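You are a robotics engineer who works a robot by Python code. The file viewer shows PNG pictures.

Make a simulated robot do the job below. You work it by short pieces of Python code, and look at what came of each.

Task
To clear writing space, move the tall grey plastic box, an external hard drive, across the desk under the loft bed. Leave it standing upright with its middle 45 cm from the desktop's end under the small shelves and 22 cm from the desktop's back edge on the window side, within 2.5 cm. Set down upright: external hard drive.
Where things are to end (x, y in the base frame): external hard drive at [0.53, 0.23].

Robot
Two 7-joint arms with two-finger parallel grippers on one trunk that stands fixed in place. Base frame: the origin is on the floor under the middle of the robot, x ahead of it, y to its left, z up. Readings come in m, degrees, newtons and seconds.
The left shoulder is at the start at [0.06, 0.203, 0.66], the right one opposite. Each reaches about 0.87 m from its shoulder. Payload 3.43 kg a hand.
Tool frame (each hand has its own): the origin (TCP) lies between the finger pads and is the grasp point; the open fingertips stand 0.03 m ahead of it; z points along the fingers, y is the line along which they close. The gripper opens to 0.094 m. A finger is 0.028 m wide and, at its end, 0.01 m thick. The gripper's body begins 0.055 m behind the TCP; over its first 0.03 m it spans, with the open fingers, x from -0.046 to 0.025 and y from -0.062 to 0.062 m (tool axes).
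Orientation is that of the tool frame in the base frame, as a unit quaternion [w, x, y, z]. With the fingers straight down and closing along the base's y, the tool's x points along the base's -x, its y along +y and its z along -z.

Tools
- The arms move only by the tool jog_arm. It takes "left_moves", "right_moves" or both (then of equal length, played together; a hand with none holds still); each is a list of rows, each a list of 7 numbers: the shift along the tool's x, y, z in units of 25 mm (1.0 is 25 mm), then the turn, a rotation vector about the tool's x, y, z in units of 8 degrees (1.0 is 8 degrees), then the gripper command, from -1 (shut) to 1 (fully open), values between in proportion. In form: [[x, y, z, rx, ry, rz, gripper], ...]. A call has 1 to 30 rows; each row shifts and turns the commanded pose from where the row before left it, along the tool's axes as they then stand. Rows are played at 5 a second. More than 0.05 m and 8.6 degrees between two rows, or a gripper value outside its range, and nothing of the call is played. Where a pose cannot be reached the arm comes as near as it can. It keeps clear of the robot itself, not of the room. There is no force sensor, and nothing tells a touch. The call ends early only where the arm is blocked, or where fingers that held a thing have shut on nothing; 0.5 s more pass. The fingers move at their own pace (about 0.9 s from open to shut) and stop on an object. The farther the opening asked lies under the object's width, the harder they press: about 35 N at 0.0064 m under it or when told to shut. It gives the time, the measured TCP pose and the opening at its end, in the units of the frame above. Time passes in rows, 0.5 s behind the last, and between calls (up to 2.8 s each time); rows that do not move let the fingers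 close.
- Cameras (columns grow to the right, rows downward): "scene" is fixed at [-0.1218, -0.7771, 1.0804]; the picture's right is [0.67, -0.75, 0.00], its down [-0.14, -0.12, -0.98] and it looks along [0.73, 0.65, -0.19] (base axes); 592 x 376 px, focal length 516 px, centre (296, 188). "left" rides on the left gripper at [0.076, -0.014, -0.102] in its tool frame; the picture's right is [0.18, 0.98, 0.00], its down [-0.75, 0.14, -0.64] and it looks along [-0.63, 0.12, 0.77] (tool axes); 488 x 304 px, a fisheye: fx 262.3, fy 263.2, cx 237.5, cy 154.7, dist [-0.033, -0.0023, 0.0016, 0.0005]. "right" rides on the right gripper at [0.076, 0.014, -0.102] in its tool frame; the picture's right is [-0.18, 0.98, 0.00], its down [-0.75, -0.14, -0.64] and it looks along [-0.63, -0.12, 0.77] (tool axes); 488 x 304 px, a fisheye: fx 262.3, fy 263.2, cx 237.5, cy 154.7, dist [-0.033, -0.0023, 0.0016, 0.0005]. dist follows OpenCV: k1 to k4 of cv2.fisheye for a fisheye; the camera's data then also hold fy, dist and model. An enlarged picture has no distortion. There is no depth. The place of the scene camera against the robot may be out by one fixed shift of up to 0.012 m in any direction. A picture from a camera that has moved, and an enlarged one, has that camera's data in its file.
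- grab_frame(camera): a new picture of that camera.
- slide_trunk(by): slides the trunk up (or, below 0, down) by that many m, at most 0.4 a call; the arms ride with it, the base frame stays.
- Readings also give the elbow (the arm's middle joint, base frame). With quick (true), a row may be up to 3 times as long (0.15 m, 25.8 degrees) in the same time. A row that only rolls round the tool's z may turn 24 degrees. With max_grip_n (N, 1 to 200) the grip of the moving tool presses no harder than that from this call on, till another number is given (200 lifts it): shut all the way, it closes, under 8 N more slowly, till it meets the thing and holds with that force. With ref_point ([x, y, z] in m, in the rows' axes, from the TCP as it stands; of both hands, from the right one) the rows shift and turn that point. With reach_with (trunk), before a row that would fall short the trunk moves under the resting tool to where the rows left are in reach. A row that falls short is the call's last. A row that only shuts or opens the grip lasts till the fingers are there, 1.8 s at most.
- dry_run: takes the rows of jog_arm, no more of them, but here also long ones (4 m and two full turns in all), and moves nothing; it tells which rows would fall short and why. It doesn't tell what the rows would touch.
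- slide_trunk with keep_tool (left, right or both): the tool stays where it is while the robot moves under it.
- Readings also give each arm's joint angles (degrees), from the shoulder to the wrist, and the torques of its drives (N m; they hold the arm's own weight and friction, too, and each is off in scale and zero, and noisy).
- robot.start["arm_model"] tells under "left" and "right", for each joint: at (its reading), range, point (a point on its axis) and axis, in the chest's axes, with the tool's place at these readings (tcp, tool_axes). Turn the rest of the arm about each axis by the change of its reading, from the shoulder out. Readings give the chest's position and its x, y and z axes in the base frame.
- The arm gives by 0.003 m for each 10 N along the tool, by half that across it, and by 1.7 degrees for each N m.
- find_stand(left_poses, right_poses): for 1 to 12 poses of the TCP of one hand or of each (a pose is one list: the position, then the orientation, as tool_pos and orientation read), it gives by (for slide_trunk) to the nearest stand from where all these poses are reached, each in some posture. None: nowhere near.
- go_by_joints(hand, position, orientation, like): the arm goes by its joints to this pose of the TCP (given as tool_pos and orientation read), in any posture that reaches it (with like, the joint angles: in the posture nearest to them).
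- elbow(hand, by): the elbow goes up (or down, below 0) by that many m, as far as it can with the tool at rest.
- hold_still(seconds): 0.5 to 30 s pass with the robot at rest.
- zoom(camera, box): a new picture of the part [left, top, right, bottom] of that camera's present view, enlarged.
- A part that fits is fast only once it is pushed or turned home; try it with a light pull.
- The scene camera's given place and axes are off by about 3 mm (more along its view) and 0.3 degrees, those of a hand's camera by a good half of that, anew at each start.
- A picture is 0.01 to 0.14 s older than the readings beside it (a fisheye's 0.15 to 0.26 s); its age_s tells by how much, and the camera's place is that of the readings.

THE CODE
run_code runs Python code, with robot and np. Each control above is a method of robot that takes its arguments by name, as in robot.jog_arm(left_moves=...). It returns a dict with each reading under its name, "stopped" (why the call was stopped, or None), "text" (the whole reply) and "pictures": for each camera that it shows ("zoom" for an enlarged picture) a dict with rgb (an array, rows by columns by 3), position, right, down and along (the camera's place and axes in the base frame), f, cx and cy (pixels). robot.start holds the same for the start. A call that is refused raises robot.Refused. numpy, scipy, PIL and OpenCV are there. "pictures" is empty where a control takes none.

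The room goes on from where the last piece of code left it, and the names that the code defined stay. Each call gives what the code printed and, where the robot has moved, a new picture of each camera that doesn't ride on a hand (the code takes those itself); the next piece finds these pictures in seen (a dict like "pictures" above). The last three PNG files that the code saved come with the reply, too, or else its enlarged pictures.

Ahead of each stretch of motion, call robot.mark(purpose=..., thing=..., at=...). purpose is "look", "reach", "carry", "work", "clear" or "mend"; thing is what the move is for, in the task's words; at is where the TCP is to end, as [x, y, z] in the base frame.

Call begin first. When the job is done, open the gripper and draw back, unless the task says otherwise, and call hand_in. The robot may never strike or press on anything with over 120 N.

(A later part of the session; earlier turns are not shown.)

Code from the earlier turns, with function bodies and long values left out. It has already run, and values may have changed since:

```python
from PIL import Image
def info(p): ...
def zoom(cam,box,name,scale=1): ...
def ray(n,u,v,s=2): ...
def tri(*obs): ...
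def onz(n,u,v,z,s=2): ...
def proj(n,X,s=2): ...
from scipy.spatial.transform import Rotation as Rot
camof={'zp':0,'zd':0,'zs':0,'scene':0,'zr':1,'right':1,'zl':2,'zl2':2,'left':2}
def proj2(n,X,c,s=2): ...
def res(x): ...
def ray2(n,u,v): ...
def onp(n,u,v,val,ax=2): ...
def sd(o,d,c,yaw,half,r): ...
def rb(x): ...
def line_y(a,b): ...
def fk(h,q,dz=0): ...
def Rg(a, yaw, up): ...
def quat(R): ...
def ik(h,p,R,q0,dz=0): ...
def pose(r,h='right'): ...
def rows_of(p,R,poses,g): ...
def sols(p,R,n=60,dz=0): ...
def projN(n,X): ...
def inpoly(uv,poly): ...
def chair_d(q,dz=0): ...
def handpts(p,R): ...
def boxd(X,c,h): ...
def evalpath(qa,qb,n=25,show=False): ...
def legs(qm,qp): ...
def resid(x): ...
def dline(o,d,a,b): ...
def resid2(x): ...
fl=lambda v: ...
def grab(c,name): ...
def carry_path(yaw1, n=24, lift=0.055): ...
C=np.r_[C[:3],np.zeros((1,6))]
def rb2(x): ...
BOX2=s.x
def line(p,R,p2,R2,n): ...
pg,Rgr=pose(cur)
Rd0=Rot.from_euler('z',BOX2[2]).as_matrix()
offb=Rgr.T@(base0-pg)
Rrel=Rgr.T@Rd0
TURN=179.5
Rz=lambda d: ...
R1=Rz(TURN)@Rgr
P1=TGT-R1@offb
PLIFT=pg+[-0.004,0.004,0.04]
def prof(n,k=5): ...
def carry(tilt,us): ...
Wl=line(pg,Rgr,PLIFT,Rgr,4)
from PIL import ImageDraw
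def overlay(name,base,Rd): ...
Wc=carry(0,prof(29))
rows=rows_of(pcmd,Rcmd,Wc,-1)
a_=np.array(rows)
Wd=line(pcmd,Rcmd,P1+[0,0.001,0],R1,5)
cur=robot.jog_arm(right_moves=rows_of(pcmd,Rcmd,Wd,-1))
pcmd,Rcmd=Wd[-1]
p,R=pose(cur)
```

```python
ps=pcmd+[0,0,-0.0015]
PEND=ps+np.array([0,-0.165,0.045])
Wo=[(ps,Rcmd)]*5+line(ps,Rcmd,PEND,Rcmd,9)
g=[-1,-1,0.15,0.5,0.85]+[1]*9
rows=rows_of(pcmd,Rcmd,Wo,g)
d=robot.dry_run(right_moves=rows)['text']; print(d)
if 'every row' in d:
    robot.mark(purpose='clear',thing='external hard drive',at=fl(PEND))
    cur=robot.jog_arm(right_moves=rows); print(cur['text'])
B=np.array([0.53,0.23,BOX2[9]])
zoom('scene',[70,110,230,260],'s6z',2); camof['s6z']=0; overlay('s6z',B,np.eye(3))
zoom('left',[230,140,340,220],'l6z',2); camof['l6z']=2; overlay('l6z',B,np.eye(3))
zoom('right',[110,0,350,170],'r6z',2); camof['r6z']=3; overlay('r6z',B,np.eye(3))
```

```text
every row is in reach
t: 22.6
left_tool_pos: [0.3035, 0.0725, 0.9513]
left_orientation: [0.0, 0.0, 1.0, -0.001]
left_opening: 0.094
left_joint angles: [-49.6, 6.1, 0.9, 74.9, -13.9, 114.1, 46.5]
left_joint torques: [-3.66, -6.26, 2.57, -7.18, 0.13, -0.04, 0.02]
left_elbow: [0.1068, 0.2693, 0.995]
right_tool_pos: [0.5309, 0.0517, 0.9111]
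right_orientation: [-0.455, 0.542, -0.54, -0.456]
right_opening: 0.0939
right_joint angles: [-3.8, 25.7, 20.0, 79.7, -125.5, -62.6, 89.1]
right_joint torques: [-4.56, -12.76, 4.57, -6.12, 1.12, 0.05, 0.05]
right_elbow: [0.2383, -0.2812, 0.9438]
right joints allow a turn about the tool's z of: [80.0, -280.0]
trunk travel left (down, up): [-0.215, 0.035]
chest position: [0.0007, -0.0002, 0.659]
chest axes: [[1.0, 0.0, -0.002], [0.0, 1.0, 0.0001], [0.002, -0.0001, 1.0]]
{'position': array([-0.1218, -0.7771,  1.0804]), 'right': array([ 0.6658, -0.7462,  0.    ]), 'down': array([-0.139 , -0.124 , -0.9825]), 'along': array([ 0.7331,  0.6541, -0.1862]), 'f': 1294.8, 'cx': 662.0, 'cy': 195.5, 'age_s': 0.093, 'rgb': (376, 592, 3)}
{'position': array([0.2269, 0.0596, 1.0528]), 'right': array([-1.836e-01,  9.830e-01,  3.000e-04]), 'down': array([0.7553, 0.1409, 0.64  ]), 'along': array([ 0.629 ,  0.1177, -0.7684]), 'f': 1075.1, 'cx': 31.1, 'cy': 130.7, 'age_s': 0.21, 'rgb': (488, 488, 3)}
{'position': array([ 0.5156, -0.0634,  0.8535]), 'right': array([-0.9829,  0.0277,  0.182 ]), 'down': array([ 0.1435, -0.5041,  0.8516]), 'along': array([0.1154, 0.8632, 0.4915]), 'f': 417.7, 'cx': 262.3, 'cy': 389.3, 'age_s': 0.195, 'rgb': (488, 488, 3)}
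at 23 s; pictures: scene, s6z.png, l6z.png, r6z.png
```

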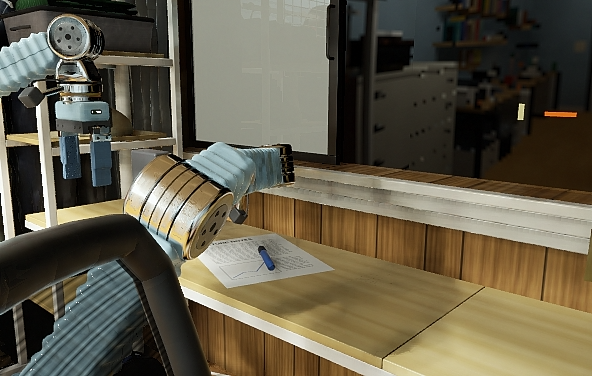

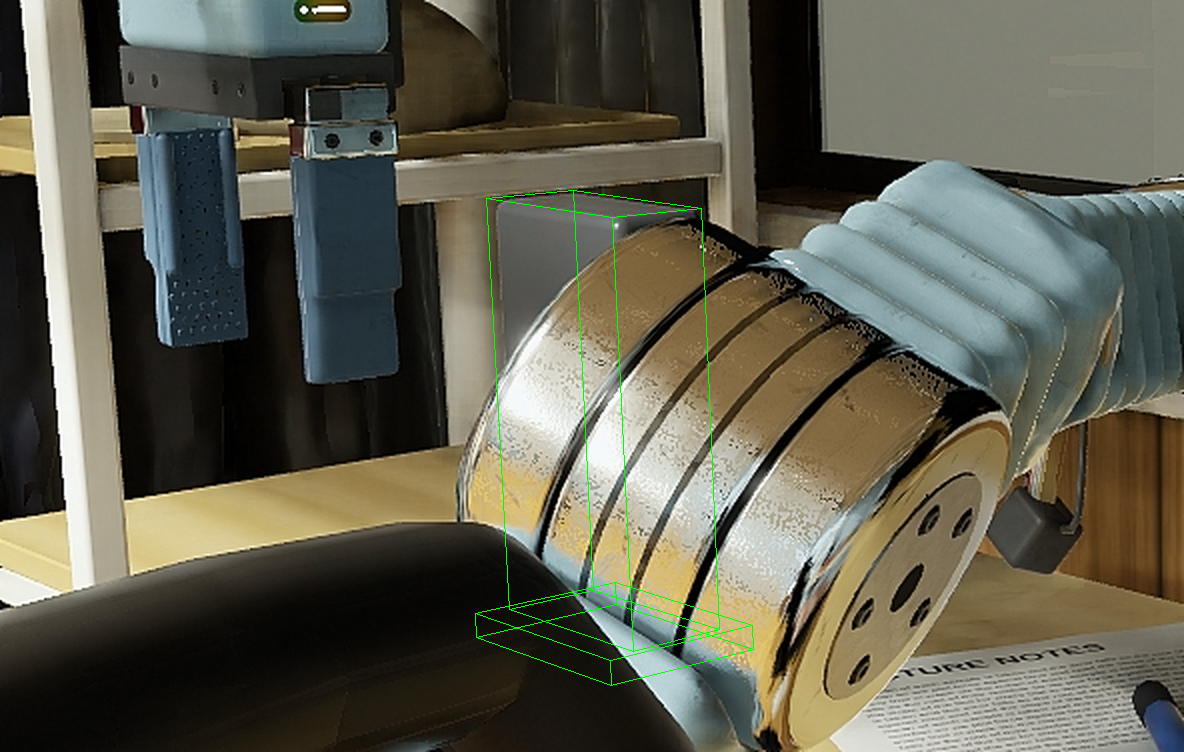

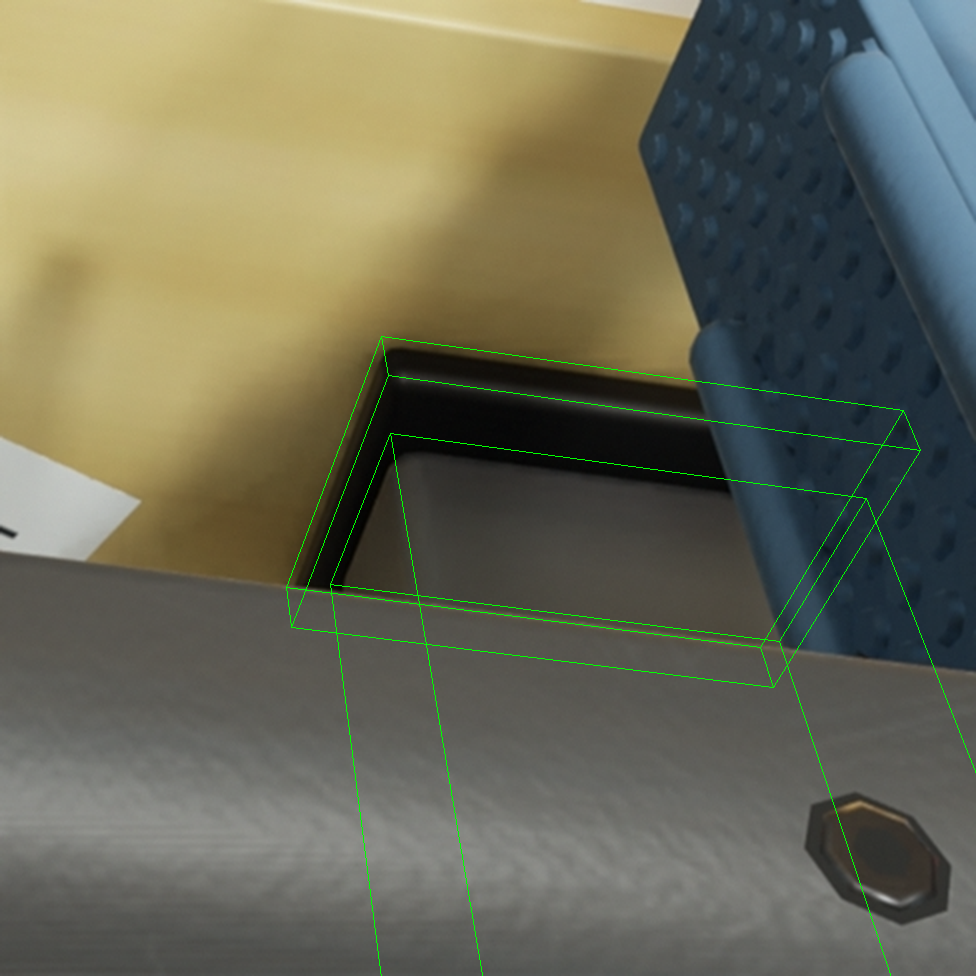

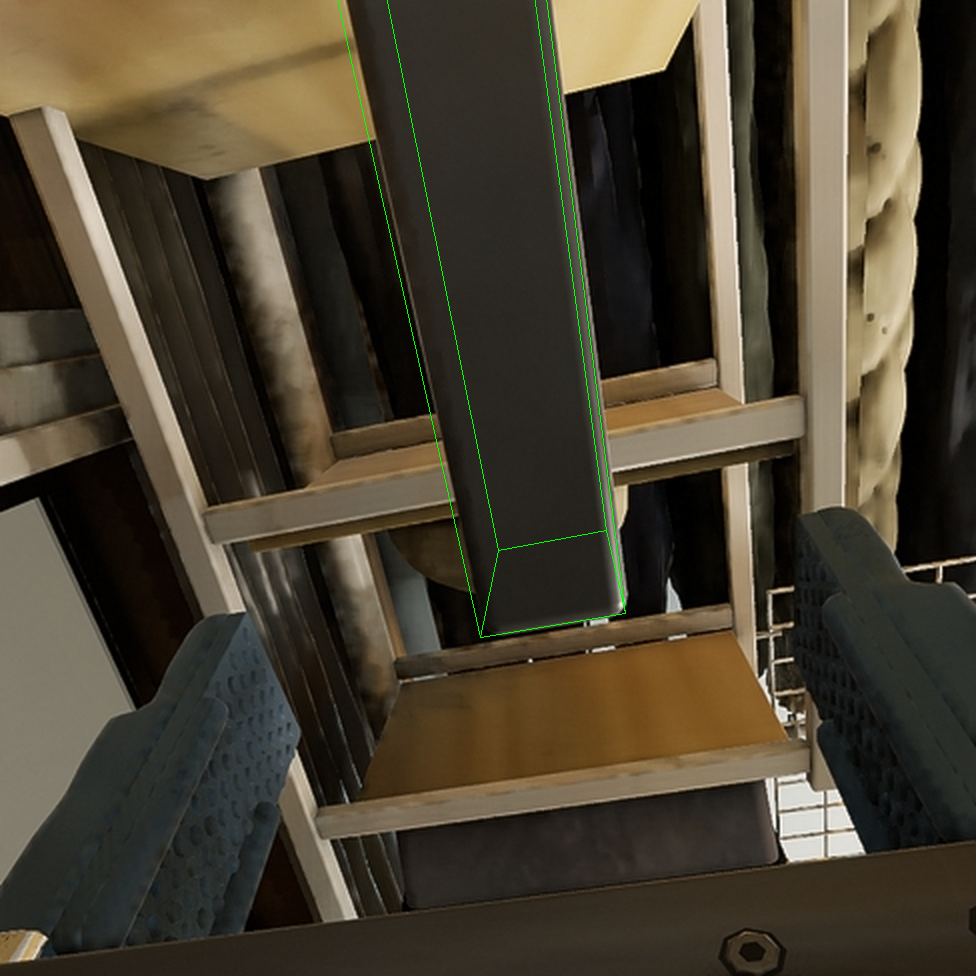

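Request:
hand_in()

```text
Handed in.
```

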